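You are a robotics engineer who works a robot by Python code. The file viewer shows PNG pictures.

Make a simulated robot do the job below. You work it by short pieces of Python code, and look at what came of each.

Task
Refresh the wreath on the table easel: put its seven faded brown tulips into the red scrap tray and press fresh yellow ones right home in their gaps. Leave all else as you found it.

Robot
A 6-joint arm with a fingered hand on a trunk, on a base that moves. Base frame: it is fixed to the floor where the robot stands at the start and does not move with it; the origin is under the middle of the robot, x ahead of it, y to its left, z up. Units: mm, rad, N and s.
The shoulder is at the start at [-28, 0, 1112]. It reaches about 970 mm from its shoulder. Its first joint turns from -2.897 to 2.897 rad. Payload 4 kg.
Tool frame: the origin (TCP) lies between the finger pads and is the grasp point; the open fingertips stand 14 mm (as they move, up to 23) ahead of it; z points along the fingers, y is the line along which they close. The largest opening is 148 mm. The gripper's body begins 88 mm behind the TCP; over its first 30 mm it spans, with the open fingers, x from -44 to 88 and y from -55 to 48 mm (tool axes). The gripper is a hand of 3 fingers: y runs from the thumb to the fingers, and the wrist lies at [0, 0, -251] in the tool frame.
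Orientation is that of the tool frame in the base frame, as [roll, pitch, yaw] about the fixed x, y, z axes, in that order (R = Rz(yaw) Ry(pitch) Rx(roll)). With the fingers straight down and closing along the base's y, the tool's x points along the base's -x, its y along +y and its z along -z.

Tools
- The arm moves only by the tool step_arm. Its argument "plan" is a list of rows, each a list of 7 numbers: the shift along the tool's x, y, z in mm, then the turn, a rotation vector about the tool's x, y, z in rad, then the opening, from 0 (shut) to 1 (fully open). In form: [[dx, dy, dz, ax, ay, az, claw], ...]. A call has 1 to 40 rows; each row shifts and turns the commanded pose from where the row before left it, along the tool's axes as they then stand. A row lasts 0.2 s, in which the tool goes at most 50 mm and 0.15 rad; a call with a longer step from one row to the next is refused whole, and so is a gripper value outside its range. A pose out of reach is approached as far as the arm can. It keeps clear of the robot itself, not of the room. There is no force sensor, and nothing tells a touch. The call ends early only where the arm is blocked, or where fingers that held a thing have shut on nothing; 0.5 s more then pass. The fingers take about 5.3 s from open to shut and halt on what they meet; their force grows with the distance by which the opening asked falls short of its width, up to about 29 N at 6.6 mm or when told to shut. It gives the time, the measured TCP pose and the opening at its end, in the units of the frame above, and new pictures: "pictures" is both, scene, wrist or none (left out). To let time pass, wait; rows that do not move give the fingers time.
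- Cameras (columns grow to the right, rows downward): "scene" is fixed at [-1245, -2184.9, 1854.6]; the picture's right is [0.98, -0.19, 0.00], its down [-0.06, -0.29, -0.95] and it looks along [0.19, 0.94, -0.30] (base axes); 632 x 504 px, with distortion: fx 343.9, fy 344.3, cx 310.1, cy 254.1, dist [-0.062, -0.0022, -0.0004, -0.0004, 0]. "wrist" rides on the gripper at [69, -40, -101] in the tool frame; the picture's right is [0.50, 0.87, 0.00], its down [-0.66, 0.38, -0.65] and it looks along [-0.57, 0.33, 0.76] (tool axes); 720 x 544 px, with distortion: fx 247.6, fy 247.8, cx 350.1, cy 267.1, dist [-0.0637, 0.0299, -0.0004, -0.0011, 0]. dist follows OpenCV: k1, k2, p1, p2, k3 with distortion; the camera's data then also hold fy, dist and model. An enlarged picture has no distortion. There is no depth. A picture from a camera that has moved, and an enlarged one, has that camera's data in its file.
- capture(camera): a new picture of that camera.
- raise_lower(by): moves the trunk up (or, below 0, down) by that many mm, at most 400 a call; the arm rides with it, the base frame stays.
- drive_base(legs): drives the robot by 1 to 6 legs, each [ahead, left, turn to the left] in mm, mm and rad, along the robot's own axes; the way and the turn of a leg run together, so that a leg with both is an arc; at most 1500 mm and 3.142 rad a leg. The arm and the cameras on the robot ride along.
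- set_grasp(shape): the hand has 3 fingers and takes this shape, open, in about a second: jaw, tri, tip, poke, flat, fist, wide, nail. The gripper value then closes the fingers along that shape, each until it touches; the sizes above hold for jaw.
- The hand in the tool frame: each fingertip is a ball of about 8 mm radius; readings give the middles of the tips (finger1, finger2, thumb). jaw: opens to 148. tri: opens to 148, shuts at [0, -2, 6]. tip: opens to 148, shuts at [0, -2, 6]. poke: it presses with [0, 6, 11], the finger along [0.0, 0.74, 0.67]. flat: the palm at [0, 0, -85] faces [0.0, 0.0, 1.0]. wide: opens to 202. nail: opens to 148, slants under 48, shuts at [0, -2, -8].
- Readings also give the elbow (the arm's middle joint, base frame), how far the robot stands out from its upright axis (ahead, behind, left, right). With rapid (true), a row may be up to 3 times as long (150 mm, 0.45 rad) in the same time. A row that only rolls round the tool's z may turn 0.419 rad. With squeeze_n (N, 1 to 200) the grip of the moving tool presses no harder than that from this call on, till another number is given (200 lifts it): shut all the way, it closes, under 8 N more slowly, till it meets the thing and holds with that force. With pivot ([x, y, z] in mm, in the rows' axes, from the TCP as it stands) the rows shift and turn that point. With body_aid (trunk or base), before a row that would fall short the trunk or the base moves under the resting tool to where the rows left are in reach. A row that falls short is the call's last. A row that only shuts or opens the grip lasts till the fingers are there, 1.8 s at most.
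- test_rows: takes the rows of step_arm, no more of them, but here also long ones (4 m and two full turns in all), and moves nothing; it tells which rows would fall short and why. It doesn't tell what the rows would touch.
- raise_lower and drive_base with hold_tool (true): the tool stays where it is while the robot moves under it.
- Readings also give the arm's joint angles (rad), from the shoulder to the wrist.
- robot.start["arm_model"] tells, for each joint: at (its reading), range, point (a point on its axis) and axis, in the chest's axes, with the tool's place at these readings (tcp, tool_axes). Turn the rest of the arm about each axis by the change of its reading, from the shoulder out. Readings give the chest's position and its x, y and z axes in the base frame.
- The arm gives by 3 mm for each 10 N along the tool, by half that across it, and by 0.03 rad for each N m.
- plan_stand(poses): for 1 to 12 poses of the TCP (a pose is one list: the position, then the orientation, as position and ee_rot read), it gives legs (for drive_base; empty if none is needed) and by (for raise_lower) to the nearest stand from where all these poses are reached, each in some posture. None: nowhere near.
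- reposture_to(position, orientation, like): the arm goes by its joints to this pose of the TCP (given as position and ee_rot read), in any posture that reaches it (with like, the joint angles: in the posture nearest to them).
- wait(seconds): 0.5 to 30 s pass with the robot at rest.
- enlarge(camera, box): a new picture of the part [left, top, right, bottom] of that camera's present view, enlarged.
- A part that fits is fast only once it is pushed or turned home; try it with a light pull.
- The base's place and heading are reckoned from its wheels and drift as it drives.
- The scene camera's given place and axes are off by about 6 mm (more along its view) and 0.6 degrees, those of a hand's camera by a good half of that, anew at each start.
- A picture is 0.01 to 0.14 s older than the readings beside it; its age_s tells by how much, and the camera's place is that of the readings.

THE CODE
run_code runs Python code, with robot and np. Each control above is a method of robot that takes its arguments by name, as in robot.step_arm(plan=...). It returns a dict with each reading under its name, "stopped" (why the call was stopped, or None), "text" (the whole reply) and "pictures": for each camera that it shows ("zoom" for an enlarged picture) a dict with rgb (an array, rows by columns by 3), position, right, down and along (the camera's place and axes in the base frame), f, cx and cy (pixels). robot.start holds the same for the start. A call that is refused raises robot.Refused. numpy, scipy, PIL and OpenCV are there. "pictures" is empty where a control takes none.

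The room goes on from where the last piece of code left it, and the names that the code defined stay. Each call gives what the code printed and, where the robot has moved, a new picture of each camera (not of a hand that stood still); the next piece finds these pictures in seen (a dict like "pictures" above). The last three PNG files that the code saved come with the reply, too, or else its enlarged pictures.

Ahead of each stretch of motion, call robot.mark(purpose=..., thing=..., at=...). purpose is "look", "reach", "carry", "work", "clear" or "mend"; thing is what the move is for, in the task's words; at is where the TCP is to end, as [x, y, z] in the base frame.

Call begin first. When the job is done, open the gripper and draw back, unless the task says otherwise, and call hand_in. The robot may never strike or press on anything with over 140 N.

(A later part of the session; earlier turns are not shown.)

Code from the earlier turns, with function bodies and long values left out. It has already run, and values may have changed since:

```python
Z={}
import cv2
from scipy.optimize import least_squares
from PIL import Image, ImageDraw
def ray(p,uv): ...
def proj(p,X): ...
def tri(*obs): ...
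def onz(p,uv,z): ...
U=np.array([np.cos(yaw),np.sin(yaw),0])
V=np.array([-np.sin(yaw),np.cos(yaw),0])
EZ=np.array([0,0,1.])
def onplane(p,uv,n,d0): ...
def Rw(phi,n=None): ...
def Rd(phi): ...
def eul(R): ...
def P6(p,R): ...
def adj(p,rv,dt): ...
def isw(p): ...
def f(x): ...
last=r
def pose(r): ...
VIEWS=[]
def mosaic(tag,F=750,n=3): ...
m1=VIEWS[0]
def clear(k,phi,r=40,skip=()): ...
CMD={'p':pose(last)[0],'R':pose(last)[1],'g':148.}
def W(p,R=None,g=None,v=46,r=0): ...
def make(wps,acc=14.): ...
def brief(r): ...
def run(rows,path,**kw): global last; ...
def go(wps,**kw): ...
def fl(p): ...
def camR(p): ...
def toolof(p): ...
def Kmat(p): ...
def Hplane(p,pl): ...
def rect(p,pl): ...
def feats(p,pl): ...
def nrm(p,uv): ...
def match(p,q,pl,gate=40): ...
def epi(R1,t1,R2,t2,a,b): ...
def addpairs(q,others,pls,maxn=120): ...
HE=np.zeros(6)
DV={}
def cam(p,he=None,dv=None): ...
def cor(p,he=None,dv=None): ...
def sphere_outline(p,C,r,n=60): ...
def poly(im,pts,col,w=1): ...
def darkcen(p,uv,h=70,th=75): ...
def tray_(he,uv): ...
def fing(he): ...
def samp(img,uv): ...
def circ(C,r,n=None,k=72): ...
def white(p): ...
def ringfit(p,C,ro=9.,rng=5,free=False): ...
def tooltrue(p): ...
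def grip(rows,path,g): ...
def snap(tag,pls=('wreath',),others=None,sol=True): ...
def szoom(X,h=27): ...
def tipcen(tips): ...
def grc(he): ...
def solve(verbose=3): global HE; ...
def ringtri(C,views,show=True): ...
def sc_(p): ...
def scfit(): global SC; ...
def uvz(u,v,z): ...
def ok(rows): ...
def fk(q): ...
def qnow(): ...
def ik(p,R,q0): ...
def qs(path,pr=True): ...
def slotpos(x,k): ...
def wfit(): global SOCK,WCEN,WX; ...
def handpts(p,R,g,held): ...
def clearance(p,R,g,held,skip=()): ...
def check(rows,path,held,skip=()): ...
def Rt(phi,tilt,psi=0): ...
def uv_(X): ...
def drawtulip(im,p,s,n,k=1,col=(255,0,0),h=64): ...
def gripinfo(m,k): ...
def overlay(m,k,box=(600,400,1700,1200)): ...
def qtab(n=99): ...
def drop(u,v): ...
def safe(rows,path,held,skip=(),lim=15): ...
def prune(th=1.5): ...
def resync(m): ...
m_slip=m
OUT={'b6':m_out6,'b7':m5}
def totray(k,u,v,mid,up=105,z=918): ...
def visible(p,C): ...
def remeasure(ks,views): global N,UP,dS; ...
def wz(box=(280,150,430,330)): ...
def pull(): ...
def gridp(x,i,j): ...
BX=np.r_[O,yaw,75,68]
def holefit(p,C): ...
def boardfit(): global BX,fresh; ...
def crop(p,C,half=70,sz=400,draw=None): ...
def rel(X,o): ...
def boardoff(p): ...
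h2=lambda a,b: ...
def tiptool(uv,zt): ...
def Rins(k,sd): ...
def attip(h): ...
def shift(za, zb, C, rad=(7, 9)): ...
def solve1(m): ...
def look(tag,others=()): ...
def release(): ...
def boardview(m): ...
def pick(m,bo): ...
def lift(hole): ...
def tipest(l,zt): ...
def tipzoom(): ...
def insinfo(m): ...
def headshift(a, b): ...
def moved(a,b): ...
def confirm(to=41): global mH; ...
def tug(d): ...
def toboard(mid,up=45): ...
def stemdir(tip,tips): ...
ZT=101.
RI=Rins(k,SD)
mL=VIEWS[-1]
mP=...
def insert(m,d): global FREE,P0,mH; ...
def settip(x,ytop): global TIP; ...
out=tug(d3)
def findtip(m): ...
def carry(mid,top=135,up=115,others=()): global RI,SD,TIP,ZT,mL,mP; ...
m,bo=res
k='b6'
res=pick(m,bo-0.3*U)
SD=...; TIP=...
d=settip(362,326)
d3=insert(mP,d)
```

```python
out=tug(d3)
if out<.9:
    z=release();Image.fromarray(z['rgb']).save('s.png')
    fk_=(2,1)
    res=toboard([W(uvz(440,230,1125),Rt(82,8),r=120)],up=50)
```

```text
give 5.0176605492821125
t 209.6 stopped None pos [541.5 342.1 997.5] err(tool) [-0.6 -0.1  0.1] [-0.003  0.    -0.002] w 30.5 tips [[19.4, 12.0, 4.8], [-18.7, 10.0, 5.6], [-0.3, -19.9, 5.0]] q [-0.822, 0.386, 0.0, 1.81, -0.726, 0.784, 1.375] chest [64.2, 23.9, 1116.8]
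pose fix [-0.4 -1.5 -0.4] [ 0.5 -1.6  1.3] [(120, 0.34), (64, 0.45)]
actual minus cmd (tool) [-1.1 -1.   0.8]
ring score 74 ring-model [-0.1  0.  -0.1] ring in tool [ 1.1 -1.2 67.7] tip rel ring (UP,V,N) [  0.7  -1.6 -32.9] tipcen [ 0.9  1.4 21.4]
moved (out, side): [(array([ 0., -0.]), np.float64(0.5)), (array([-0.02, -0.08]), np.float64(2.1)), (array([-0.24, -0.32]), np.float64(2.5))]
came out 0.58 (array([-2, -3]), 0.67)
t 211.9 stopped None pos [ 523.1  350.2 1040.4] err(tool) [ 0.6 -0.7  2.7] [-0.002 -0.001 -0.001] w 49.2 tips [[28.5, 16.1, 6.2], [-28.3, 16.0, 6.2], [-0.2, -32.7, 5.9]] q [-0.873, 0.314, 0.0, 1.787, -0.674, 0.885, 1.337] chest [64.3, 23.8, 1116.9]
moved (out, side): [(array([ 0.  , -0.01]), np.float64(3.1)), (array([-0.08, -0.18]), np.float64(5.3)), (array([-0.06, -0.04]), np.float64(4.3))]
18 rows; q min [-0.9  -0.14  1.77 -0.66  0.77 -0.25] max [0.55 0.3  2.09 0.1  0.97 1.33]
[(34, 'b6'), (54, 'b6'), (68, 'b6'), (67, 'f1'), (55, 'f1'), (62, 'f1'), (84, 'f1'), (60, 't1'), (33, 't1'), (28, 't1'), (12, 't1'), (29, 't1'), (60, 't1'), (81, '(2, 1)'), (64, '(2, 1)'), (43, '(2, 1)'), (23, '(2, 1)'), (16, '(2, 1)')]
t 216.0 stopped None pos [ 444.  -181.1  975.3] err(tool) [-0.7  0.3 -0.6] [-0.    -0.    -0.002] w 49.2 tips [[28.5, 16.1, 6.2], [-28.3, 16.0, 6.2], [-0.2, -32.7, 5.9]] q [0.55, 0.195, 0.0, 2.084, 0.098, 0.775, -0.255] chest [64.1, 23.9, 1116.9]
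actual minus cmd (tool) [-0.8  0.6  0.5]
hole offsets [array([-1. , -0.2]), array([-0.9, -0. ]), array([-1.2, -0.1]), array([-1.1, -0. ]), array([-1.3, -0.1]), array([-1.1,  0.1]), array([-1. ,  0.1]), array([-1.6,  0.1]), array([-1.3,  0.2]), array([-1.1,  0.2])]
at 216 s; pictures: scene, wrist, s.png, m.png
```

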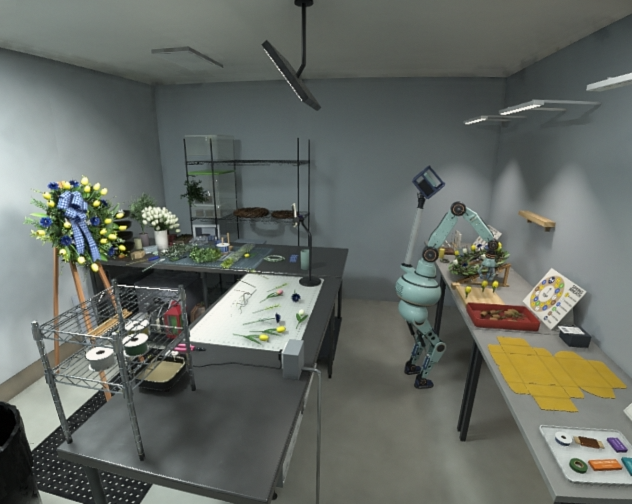

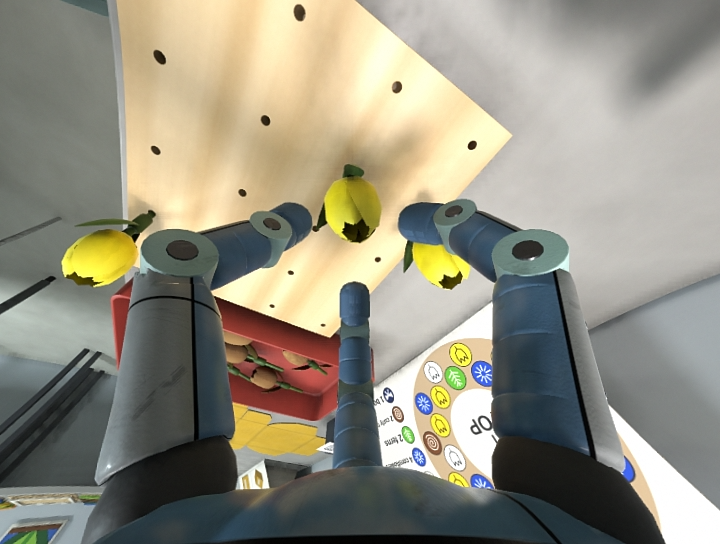

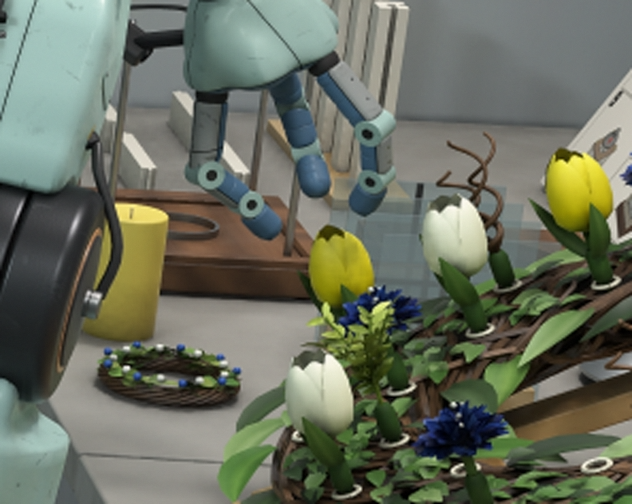

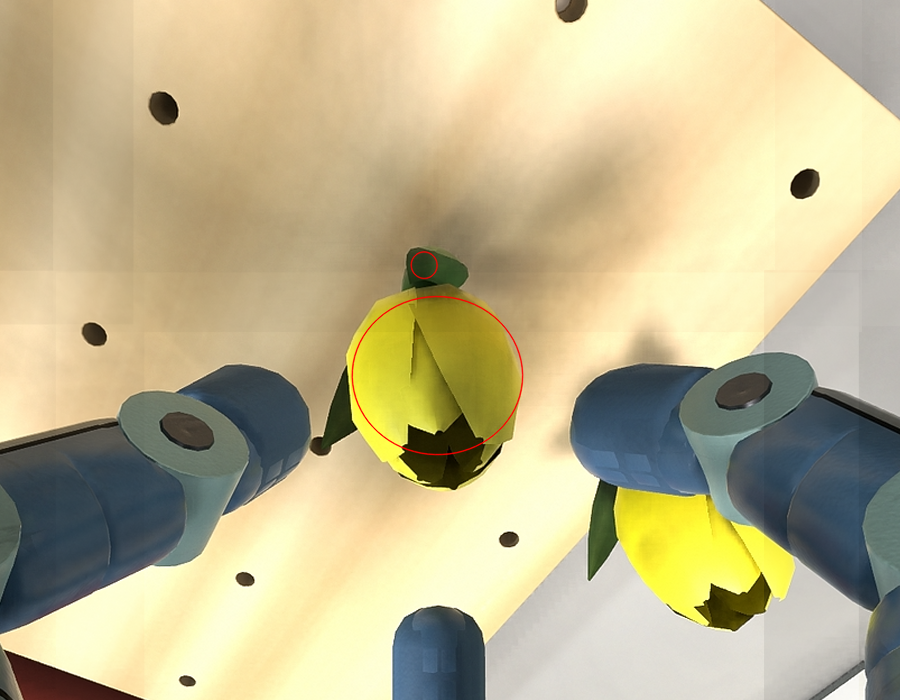

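```python
m,bo=res;k='b5'
res=pick(m,bo+0.5*U+0.3*V)
if res:
    TIP,SD=res
    d=carry([W(uvz(435,200,1215),Rt(68,3),r=110)],top=140,up=175,others=[OUT['b5'],m_slip,mP])
```

```text
t 218.6 stopped None pos [ 442.8 -178.9  930. ] err(tool) [-1.1  0.7 -1.2] [ 0.002 -0.    -0.002] w 33.0 tips [[20.3, 11.8, 5.0], [-17.8, 9.7, 4.9], [0.2, -21.7, 5.0]] q [0.538, 0.281, 0.0, 2.124, 0.112, 0.651, -0.262] chest [64.1, 23.8, 1116.9]
actual minus cmd (tool) [-1.7  1.3 -0.8]
hole offsets [array([-1.2, -0.7]), array([-1.2, -0.7]), array([-1.3, -1. ]), array([-1.2, -0.5]), array([-1.2, -0.7]), array([-1.3, -0.5]), array([-1.1, -0.6]), array([-1.1, -0.7]), array([-1.4, -0.4]), array([-1.1, -0.7])]
tipcen [ 1.8  0.1 21.9] rel hole [ 6.2  2.3 69.6] hole in tool [-0.4 -3.6 75.5]
t 220.2 stopped None pos [ 445.9 -177.3  988.5] err(tool) [1.5 1.  0.3] [-0.001 -0.004 -0.004] w 33.0 tips [[20.3, 11.8, 5.0], [-18.2, 11.2, 5.8], [0.2, -21.7, 5.0]] q [0.545, 0.168, 0.0, 2.075, 0.094, 0.812, -0.244] chest [64.3, 23.8, 1116.9]
actual minus cmd (tool) [0.9 1.1 0.4]
width 23.0
tip px [1127.056  602.   ] 23.0 tip [ -0.5  -1.6 100.3] stem dir [-0.018  0.003  1.   ] tipcen [ 1.2  0.5 22.2]
[ -0.471  -1.597 100.282] [-0.018  0.008  1.   ]
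22 rows; q min [-1.03 -0.25  1.82 -0.73  0.78 -0.24] max [0.57 0.15 2.13 0.09 1.32 0.95]
[(45, '(3, 1)'), (49, '(3, 1)'), (54, '(3, 1)'), (79, '(3, 1)'), (115, '(3, 1)'), (126, 't1'), (88, 't1'), (56, 't1'), (38, 't1'), (44, 't1'), (70, 't1'), (83, 'c1'), (63, 'f1'), (40, 'f1'), (36, 'f1'), (44, 'f1'), (39, 'f1'), (29, 'f1'), (29, 'f1'), (26, 'f1'), (24, 'f1'), (20, 'f1')]
t 225.0 stopped None pos [ 444.   286.8 1016.5] err(tool) [ 0.9 -0.6 -0.4] [ 0.001 -0.002 -0.002] w 33.0 tips [[19.1, 11.1, 5.3], [-17.9, 9.8, 5.0], [0.2, -21.7, 5.0]] q [-0.904, 0.143, 0.0, 2.131, -0.731, 0.784, 0.946] chest [64.3, 23.8, 1116.9]
pose fix [-1.5 -1.5 -0.4] [-1.  -1.   0.6] [(120, 0.22), (120, 0.32)]
actual minus cmd (tool) [ 0.7 -0.5 -0.3]
ring score 132 ring-model [-0.2 -0.  -0.1] ring in tool [ -1.3  -0.8 114.6] tip rel ring (UP,V,N) [-0.9 -0.1 14.4] tipcen [ 1.  -0.3 21.4]
at 225 s; pictures: scene, wrist, l.png, m.png
```

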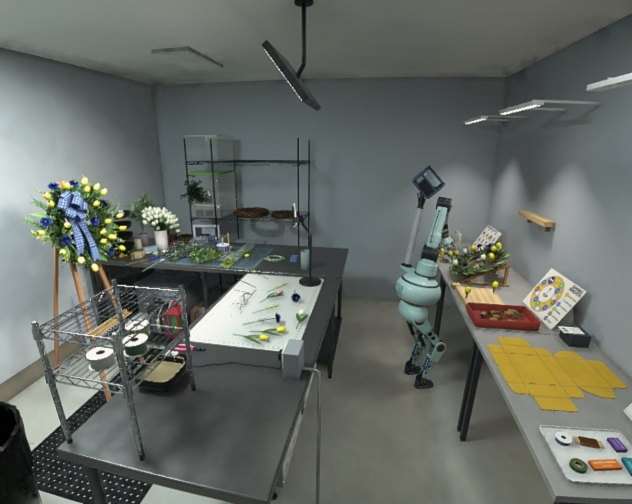

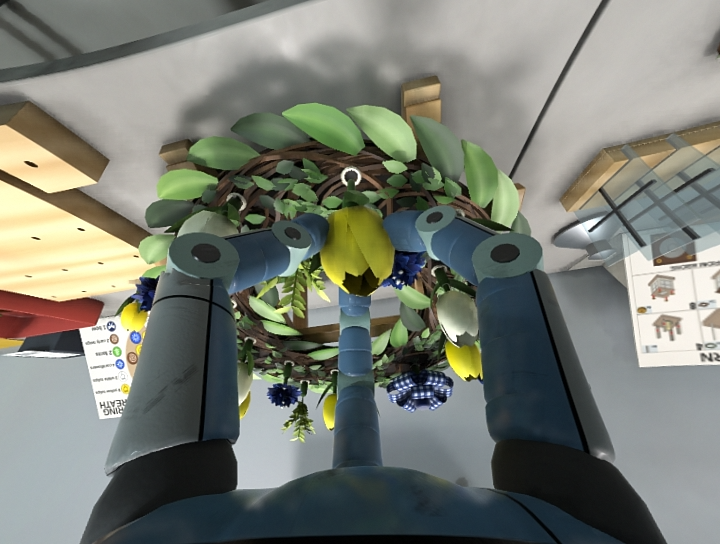

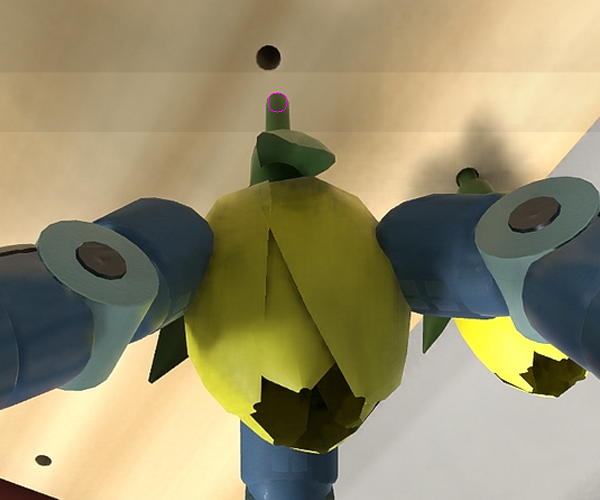

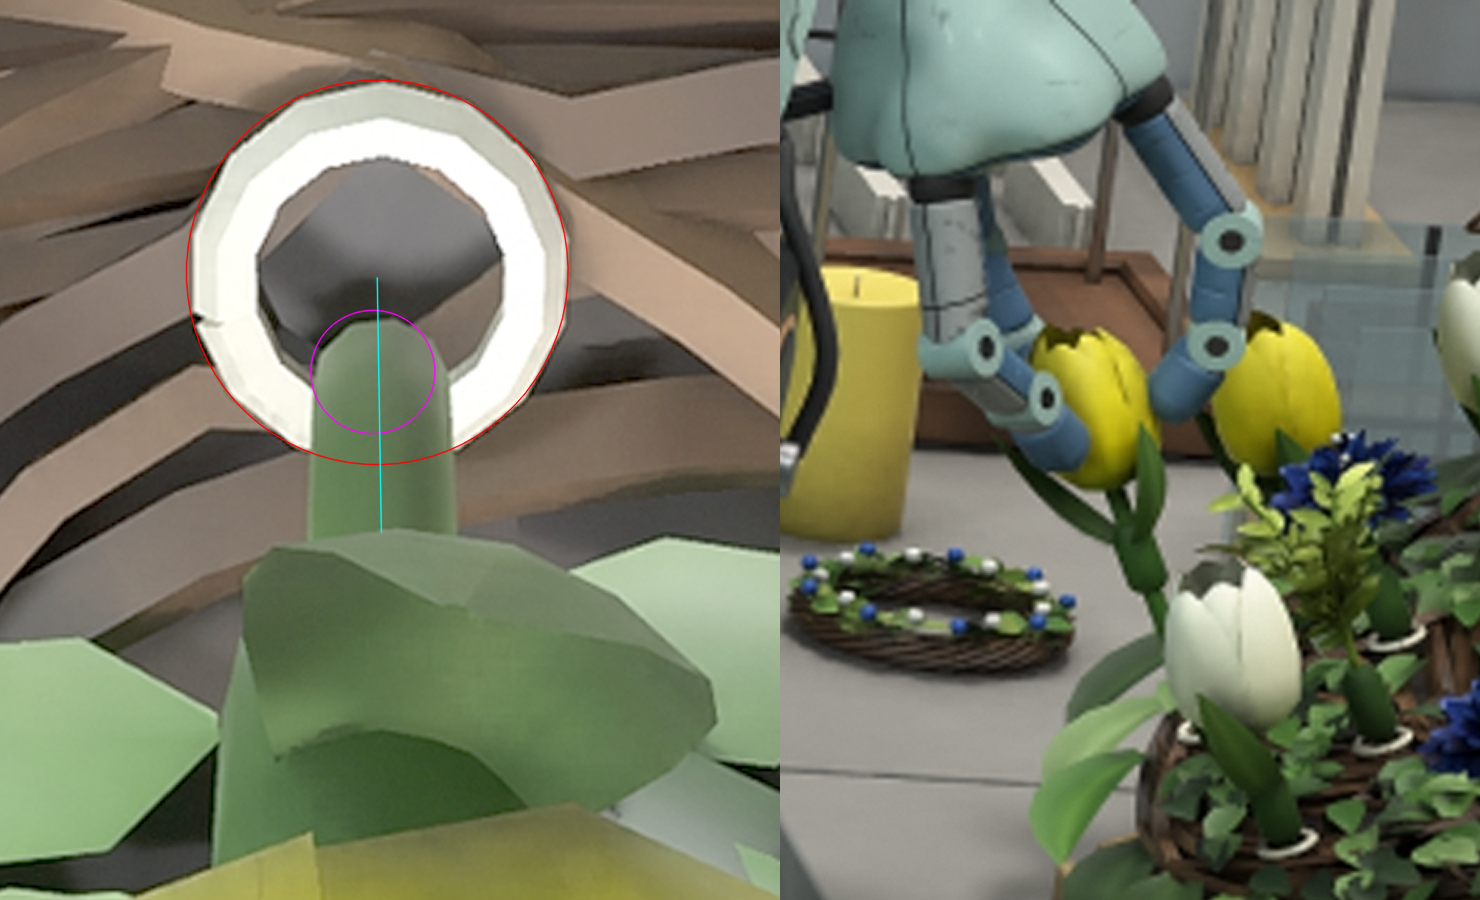

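```python
d=settip(382,319);d3=insert(mP,d)
```

```text
ring score 132 ring-model [-0.2 -0.  -0.1] ring in tool [ -1.3  -0.8 114.6] tip rel ring (UP,V,N) [-0.4  0.2 14.4] tipcen [ 1.  -0.3 21.4]
t 227.7 stopped None pos [460.9 279.5 973.7] err(tool) [ 1.5 -1.7 -8.4] [ 0.001 -0.004  0.001] w 34.0 tips [[18.3, 11.6, 4.2], [-17.9, 10.2, 4.4], [0.2, -21.7, 5.0]] q [-0.84, 0.236, 0.0, 2.15, -0.829, 0.67, 1.016] chest [63.6, 24.7, 1116.7]
pose fix [-1.8 -0.1 -0.5] [-0.7  0.2  0.3] [(120, 0.33), (120, 0.3)]
actual minus cmd (tool) [ 0.3 -1.2 -7.8]
ring score 73 ring-model [ 0.1 -0.   0. ] ring in tool [ 0.5 -0.7 67.5] tip rel ring (UP,V,N) [  0.   -0.8 -32.8] tipcen [ 0.6 -0.4 21.3]
head shift (array([-2,  7]), 0.52)
at 228 s; pictures: scene, wrist, m.png
```

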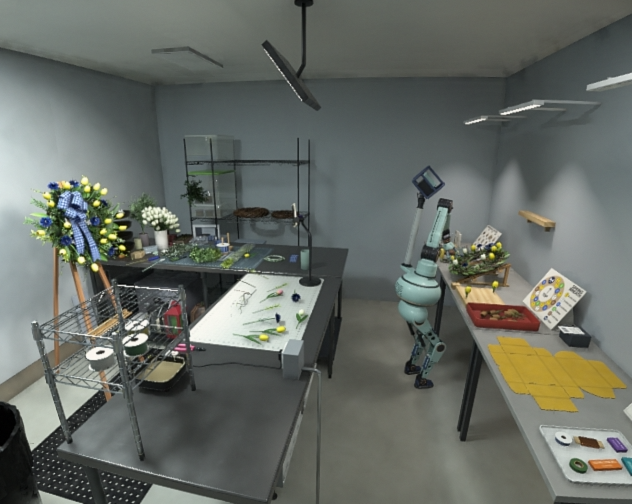

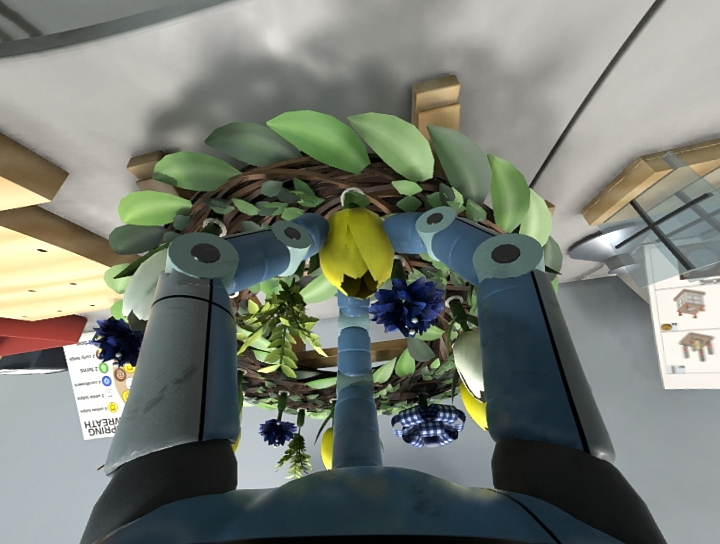

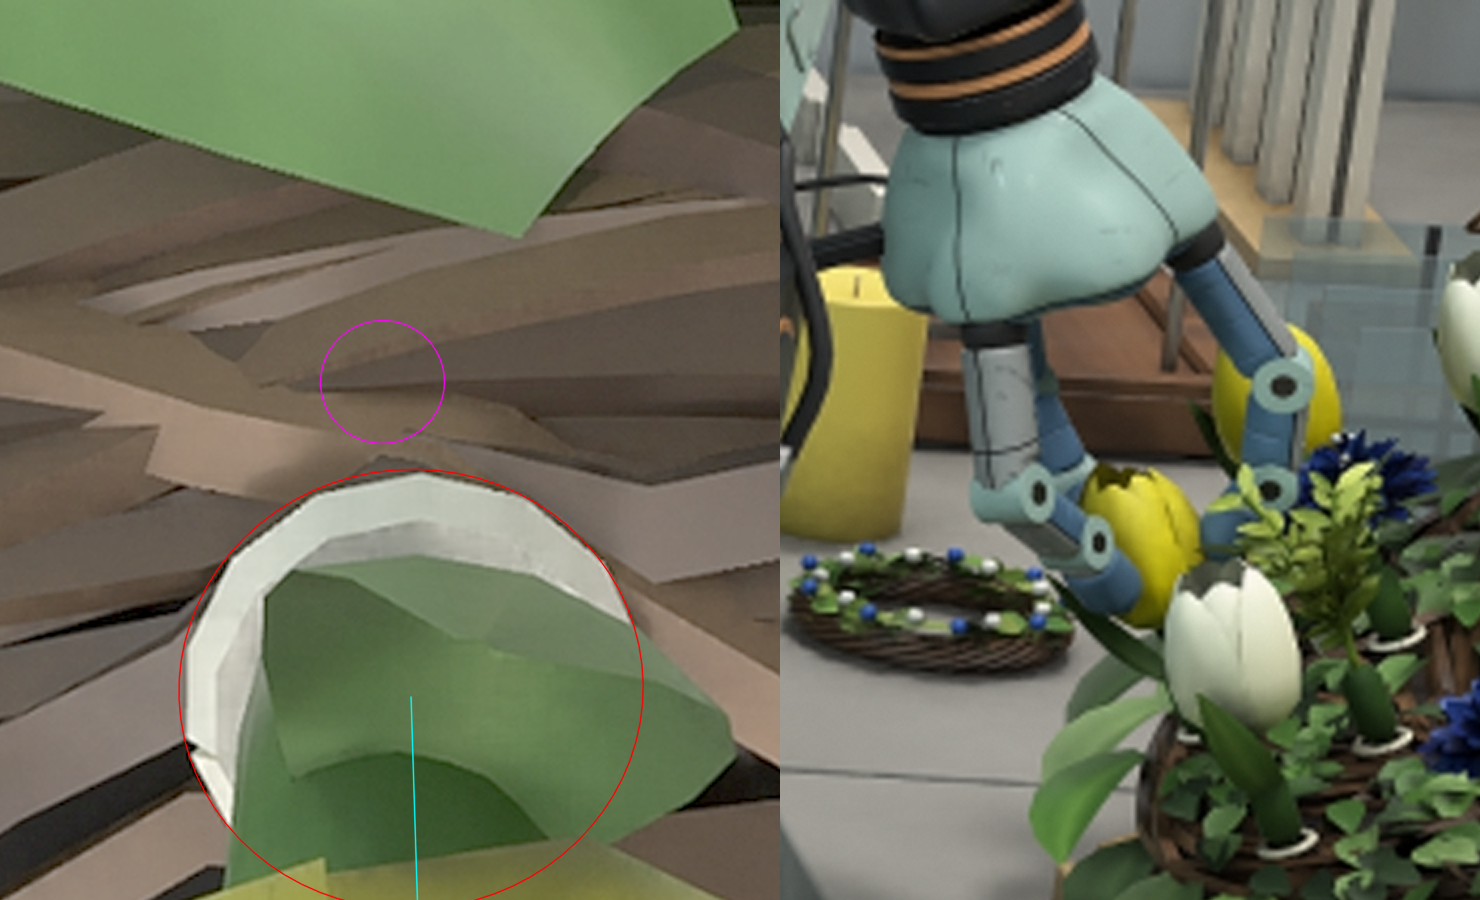

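```python
FREE=0.5
out=tug(d3)
if out<.9:
    z=release();Image.fromarray(z['rgb']).save('s.png')
    fk_=(3,1)
    res=toboard([W(uvz(450,170,1150),Rt(72,6),r=120)],up=50)
```

```text
give 7.336343303747753
t 228.5 stopped None pos [463.7 279.3 973.6] err(tool) [0.  0.6 1.6] [ 0.002 -0.    -0.003] w 34.0 tips [[19.6, 11.7, 4.2], [-18.1, 9.8, 4.9], [0.2, -21.7, 5.0]] q [-0.843, 0.23, 0.0, 2.15, -0.822, 0.675, 1.011] chest [65.8, 24.0, 1115.6]
pose fix [ 0.1 -0.6  0.1] [ 0.9 -0.3  0.2] [(120, 0.32), (120, 0.26)]
actual minus cmd (tool) [-0.4 -0.8  1.2]
ring score 75 ring-model [-0.2 -0.1 -0.1] ring in tool [ 1.  -1.2 67.2] tip rel ring (UP,V,N) [  0.6  -0.8 -33.1] tipcen [ 1.3 -0.  21.7]
moved (out, side): [(array([0.16, 0.04]), np.float64(0.9)), (array([0.01, 0.01]), np.float64(1.3)), (array([0.17, 0.52]), np.float64(6.5))]
came out -0.88 (array([ 1, -3]), 0.74)
t 230.5 stopped None pos [ 442.8  287.  1017.7] err(tool) [ 1.6 -1.2  2.3] [-0.    -0.    -0.003] w 47.3 tips [[28.6, 16.0, 5.6], [-27.8, 15.8, 6.0], [-0.9, -32.0, 5.8]] q [-0.908, 0.136, 0.0, 2.135, -0.73, 0.787, 0.944] chest [65.7, 24.0, 1115.7]
moved (out, side): [(array([-0.09, -0.1 ]), np.float64(2.7)), (array([-0.04, -0.07]), np.float64(5.5)), (array([0.82, 1.8 ]), np.float64(9.8))]
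18 rows; q min [-0.94 -0.21  1.79 -0.71  0.81 -0.21] max [0.52 0.35 2.15 0.09 1.05 0.93]
[(26, 'f1'), (41, 'f1'), (50, 'f1'), (54, 'f1'), (57, 'f1'), (77, 'f1'), (70, 't1'), (53, 't1'), (52, 't1'), (40, 't1'), (49, 't1'), (65, 'b2'), (81, 'b2'), (82, '(3, 1)'), (64, '(3, 1)'), (42, '(3, 1)'), (23, '(3, 1)'), (16, '(3, 1)')]
t 234.5 stopped None pos [ 514.1 -206.6  969.7] err(tool) [0.8 0.2 5.1] [-0.003  0.002 -0.005] w 47.3 tips [[28.6, 16.0, 5.6], [-27.8, 15.8, 6.0], [-0.9, -32.0, 5.8]] q [0.522, 0.353, 0.0, 1.831, 0.091, 0.869, -0.22] chest [65.8, 24.0, 1115.7]
actual minus cmd (tool) [0.  0.1 4.5]
hole offsets [array([1.2, 1.5]), array([1., 3.]), array([0.2, 0.8]), array([0.2, 1.6]), array([0.2, 2.2]), array([-0.7,  0.8]), array([-0.7,  1.5]), array([-1.2,  0.2]), array([-1.6,  2.2]), array([-1.6,  3. ])]
at 235 s; pictures: scene, wrist, s.png, m.png
```

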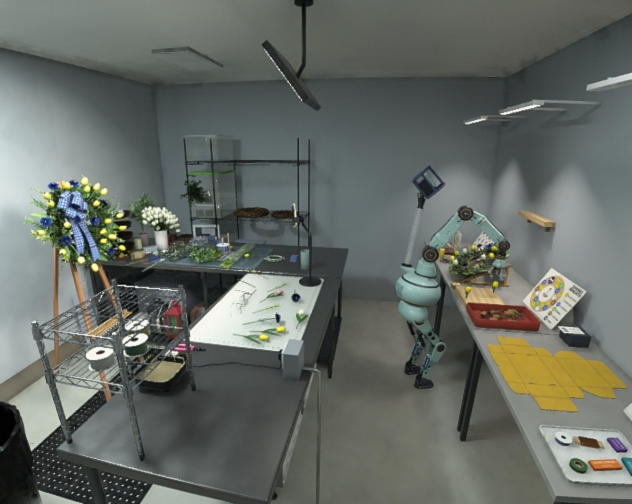

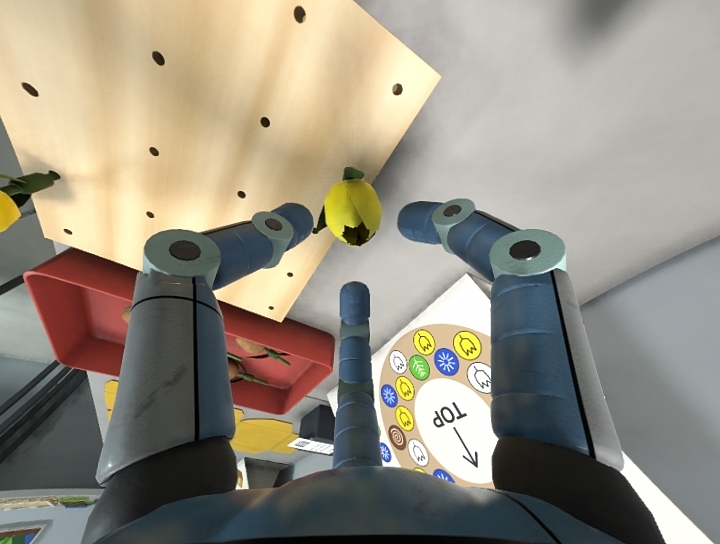

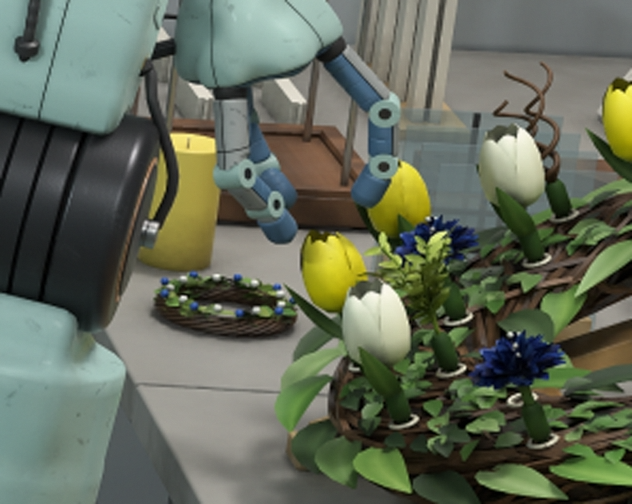

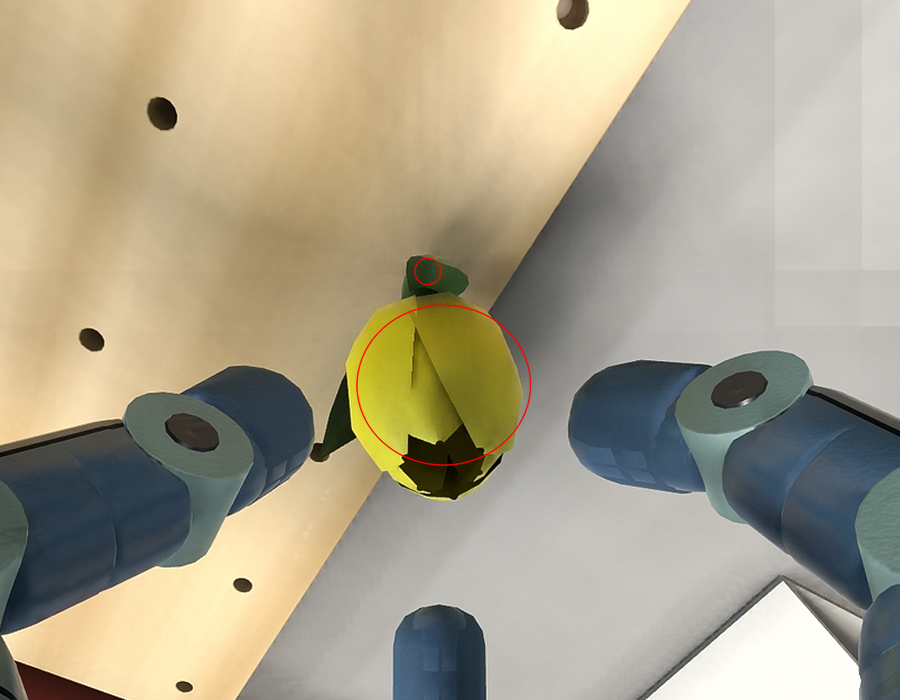

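```python
def boardoff(p):
    ob=[]
    for i in range(4):
        for j in range(5):
            C=gridp(BX,i,j)
            if visible(p,C):
                h=holefit(p,C)
                if h: ob.append((C,h[0]))
    if len(ob)<2: return np.zeros(3)
    pr=DV[p['grp']].copy();Cs=np.array([o[0] for o in ob]);uv=np.array([o[1] for o in ob])
    s=least_squares(lambda x:np.r_[(x-pr)/([.0015]*3+[1]*3),((proj(cor(p,HE,x),Cs)-uv)/.7).ravel()],pr,x_scale=[.001]*3+[1]*3,loss='soft_l1');DV[p['grp']]=s.x
    print(len(ob),'holes; fix',((s.x-pr)*([1e3]*3+[1]*3)).round(1));return np.zeros(3)
m,bo=res;bo=boardview(m);k='b4'
res=pick(m,bo+0.3*U+0.3*V)
if res:
    TIP,SD=res
    d=carry([W(uvz(465,165,1215),Rt(84,5),r=70)],top=135,up=185,others=[OUT['b4'],m1,OUT['b5']])
```

```text
10 holes; fix [ 0.3  0.5 -0.1  1.1 -0.5  2.3]
t 237.0 stopped None pos [ 512.4 -205.2  928.9] err(tool) [0.2 0.  1.6] [ 0.001  0.002 -0.006] w 31.6 tips [[18.7, 12.8, 5.1], [-19.6, 12.2, 4.8], [0.1, -22.1, 5.2]] q [0.511, 0.419, 0.0, 1.868, 0.098, 0.764, -0.222] chest [65.7, 24.0, 1115.7]
actual minus cmd (tool) [ 0.3 -0.1  2.6]
10 holes; fix [ 0.6 -0.7 -1.4  0.9 -0.6  1.3]
tipcen [-0.3  0.5 22.6] rel hole [ 5.4  0.6 69.2] hole in tool [-1.1 -2.5 75.1]
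t 238.6 stopped None pos [ 514.9 -207.4  989.4] err(tool) [-1.  1.  1.] [-0.002  0.004 -0.007] w 31.8 tips [[18.7, 12.8, 5.1], [-19.6, 12.2, 4.8], [0.1, -22.1, 5.2]] q [0.522, 0.325, 0.0, 1.815, 0.087, 0.911, -0.215] chest [65.8, 24.0, 1115.7]
actual minus cmd (tool) [-1.3  1.4  0.8]
width 22.666666666666668
tip px [1128.778  607.   ] 22.666666666666668 tip [-1.3 -0.6 99.9] stem dir [-0.011  0.013  1.   ] tipcen [-0.3  0.5 22.6]
[-1.256 -0.624 99.869] [-0.011  0.018  1.   ]
20 rows; q min [-0.71 -0.37  1.57 -0.68  0.65 -0.2 ] max [0.54 0.31 2.36 0.08 1.37 1.23]
[(66, 'floor'), (88, 'floor'), (124, 'floor'), (145, 'b2'), (161, 'b2'), (156, 'b2'), (120, 't1'), (85, 't1'), (55, 't1'), (36, 't1'), (35, 't1'), (53, 't1'), (63, 'c1'), (63, 'c1'), (49, 'f1'), (40, 'f1'), (38, 'c1'), (37, 'f1'), (33, 'f1'), (28, 'f1')]
t 243.1 stopped None pos [ 453.8  144.  1039.2] err(tool) [-0.3  1.1  2.2] [ 0.001  0.001 -0.004] w 31.8 tips [[19.3, 11.4, 5.3], [-18.6, 11.1, 5.1], [0.0, -23.2, 4.4]] q [-0.564, -0.133, 0.0, 2.358, -0.668, 0.646, 1.211] chest [65.7, 24.0, 1115.7]
pose fix [-0.6 -1.1 -0.4] [ 0.2 -0.8 -0.6] [(64, 0.31), (58, 0.24)]
actual minus cmd (tool) [-2.1  0.8  2.4]
ring score 132 ring-model [-0.1 -0.  -0. ] ring in tool [  0.6  -0.9 111.5] tip rel ring (UP,V,N) [ 0.9 -1.8 11.6] tipcen [ 0.4 -0.8 22.4]
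at 243 s; pictures: scene, wrist, l.png, m.png
```

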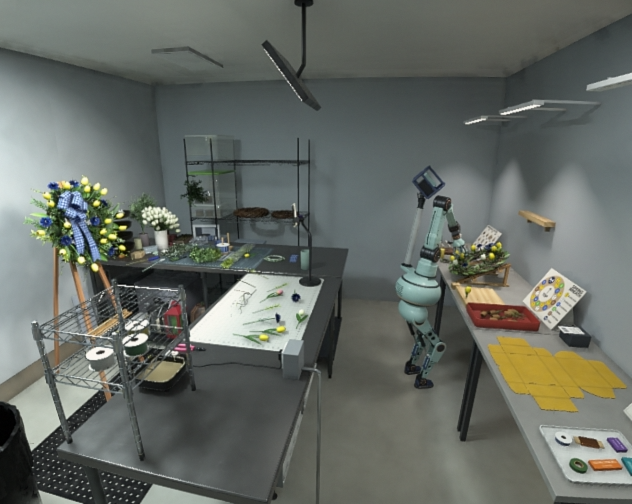

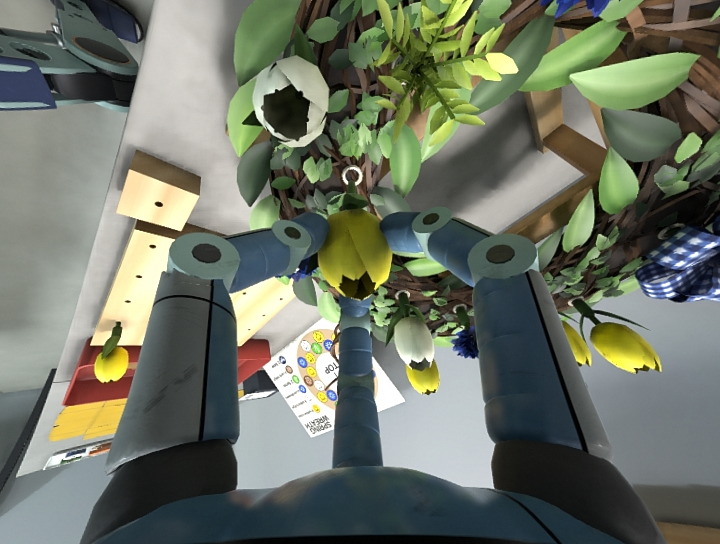

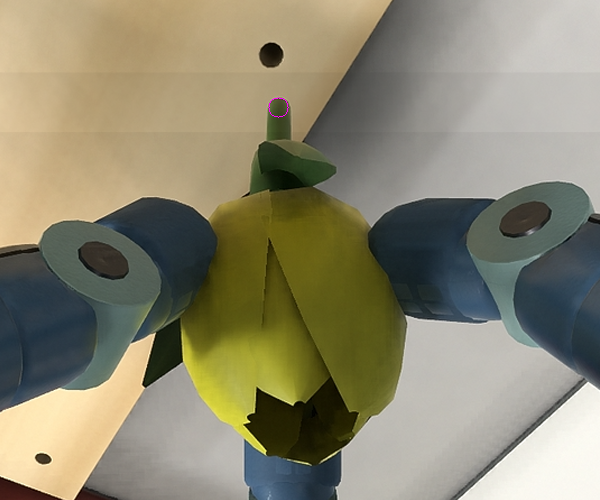

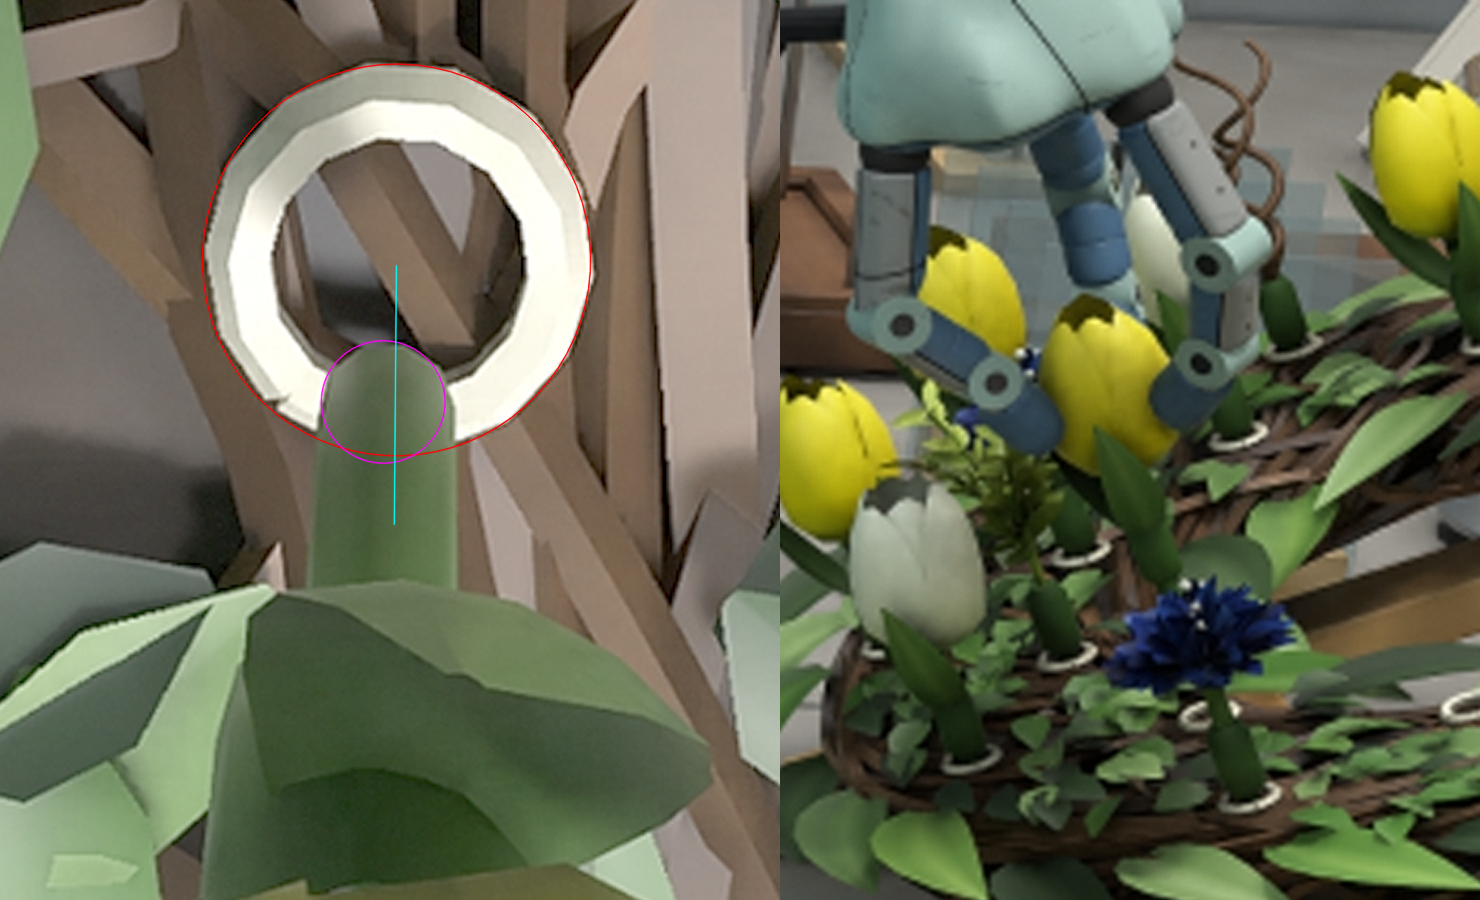

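```python
d=settip(387,342);d3=insert(mP,d)
```

```text
ring score 132 ring-model [-0.1 -0.  -0. ] ring in tool [  0.6  -0.9 111.5] tip rel ring (UP,V,N) [ 1.1 -1.8 11.6] tipcen [ 0.4 -0.8 22.4]
t 245.8 stopped None pos [469.  140.5 997. ] err(tool) [ 0.5 -0.8 -4.8] [-0.005  0.001 -0.004] w 33.7 tips [[17.5, 10.9, 3.8], [-18.6, 11.0, 4.2], [-0.5, -21.8, 5.4]] q [-0.52, -0.01, 0.0, 2.377, -0.815, 0.52, 1.347] chest [64.5, 23.6, 1116.3]
pose fix [ 0.1 -0.5  0.4] [0.1 0.2 0.3] [(120, 0.42), (120, 0.32)]
actual minus cmd (tool) [-0.5 -0.7 -4.8]
ring score 50 ring-model [-0.  -0.1  0. ] ring in tool [-2.5 -0.1 66.8] tip rel ring (UP,V,N) [ -1.    1.5 -33.1] tipcen [-0.6 -0.5 21.3]
head shift (array([2, 7]), 0.61)
at 246 s; pictures: scene, wrist, m.png
```

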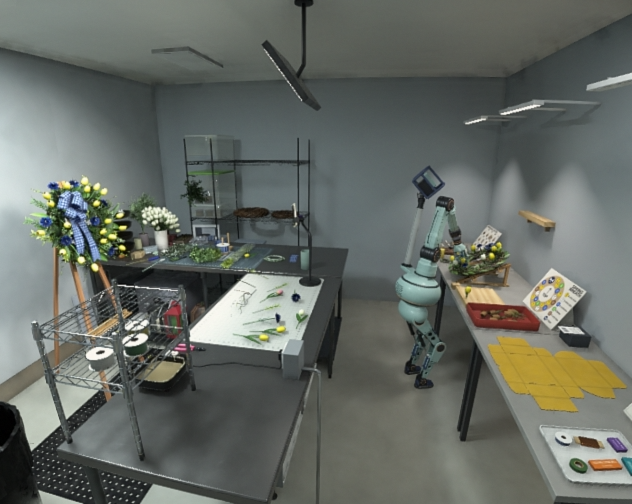

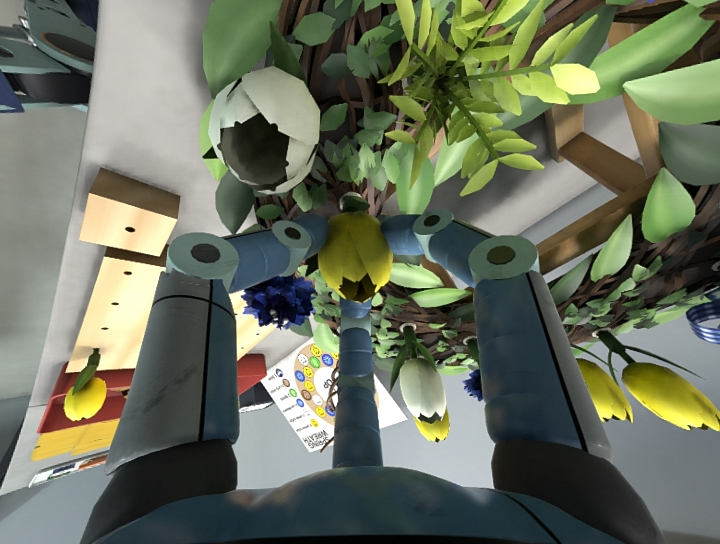

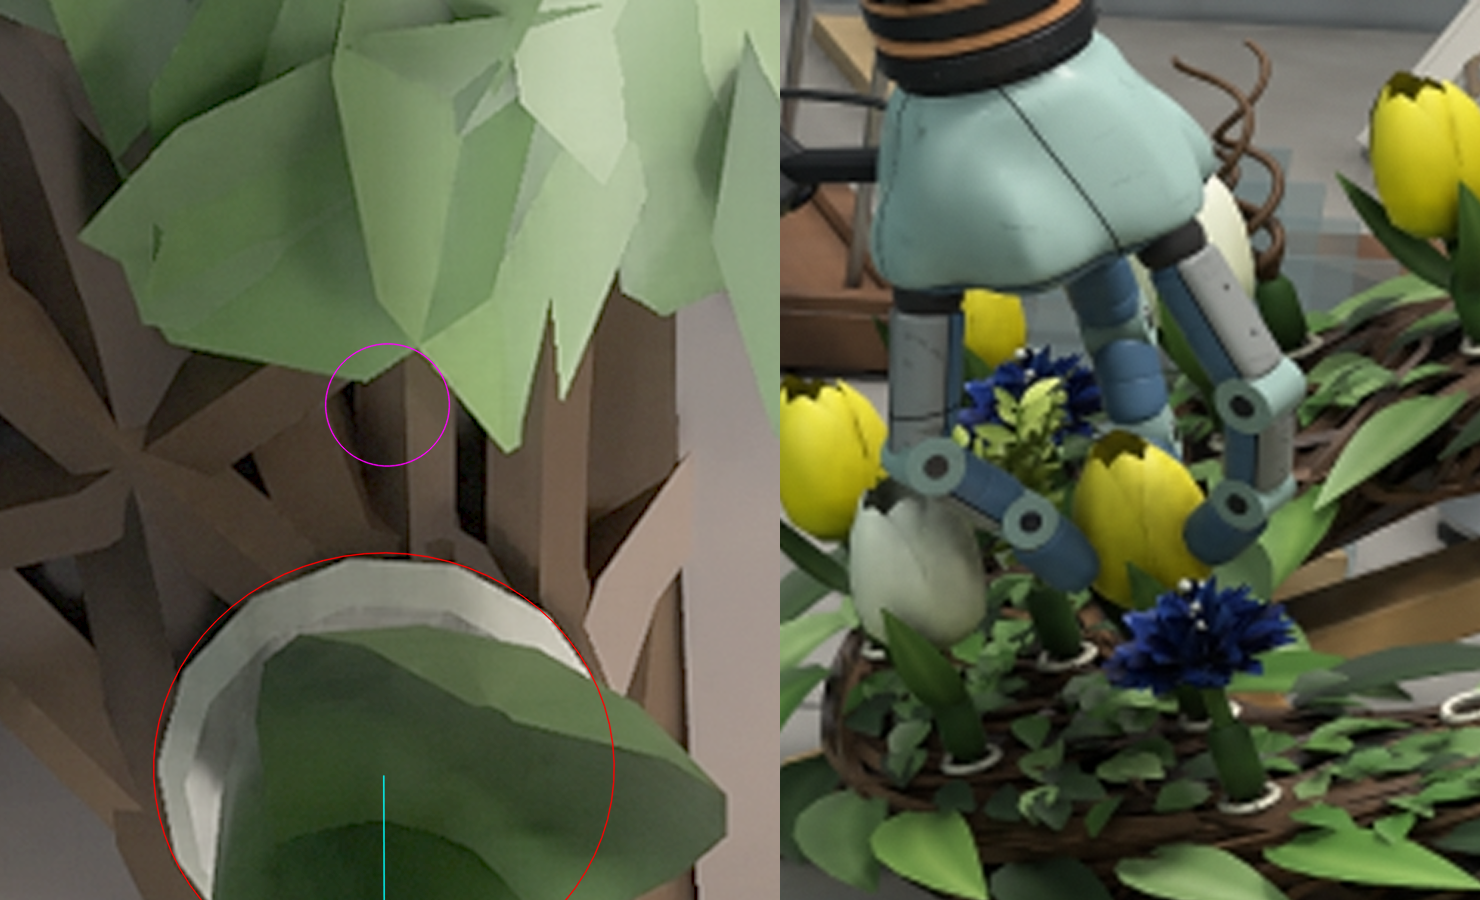

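```python
FREE=-0.8
out=tug(d3)
if out<.9:
    z=release();Image.fromarray(z['rgb']).save('s.png')
    fk_=(0,3)
    res=toboard([W(uvz(400,90,1100),Rt(85,2),r=120)],up=45)
```

```text
give 5.592743780024667
t 246.6 stopped None pos [468.6 139.9 997.1] err(tool) [-0.2 -1.   2.1] [ 0.001 -0.003 -0.002] w 33.5 tips [[17.3, 10.4, 4.7], [-18.6, 11.0, 4.2], [-0.5, -21.8, 5.4]] q [-0.524, -0.014, 0.0, 2.374, -0.806, 0.527, 1.34] chest [64.4, 23.9, 1115.6]
pose fix [-0.9  0.4 -0.1] [0.7 0.7 0.5] [(120, 0.35), (120, 0.38)]
actual minus cmd (tool) [-0.  -0.2  2.3]
ring score 48 ring-model [-0.2  0.2 -0.1] ring in tool [-2.6 -0.5 66.8] tip rel ring (UP,V,N) [ -0.8   1.5 -33. ] tipcen [-0.8 -0.6 21.2]
moved (out, side): [(array([-0., -0.]), np.float64(0.4)), (array([0., 0.]), np.float64(1.1)), (array([0.16, 0.26]), np.float64(2.5))]
came out -0.37 (array([ 0, -2]), 0.84)
t 248.6 stopped None pos [ 450.7  148.7 1043.1] err(tool) [ 1.4 -0.   2. ] [-0.     0.    -0.002] w 46.6 tips [[28.0, 16.1, 5.7], [-28.2, 16.0, 6.2], [-0.4, -31.6, 5.6]] q [-0.59, -0.138, 0.0, 2.353, -0.674, 0.665, 1.234] chest [64.4, 24.2, 1115.7]
moved (out, side): [(array([-0., -0.]), np.float64(0.4)), (array([0.01, 0.01]), np.float64(2.9)), (array([-0.37,  3.19]), np.float64(10.8))]
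16 rows; q min [-0.61 -0.34  2.29 -0.65  0.68 -0.84] max [1.08 0.06 2.36 0.17 0.97 1.22]
[(31, 'f1'), (50, 'f1'), (62, 'b4'), (57, 't1'), (56, 't1'), (52, 't1'), (66, 't1'), (93, 't1'), (125, 't1'), (132, '(0, 3)'), (102, '(0, 3)'), (81, '(0, 3)'), (63, '(0, 3)'), (42, '(0, 3)'), (23, '(0, 3)'), (16, '(0, 3)')]
would fall short: row 9, 10, 11, 12, 13 (row 9: the arm would meet the robot's body; short by 23.0 mm and 0.017 rad; another posture of the arm reaches the last pose; with body_aid the robot looks for a place from which the rows are in reach)
fingertips at the last pose, as now bent (base frame): [[281.0, -233.0, 967.0], [261.0, -285.0, 967.0], [226.0, -242.0, 969.0]]
at 249 s; pictures: scene, wrist, m.png, s.png
```

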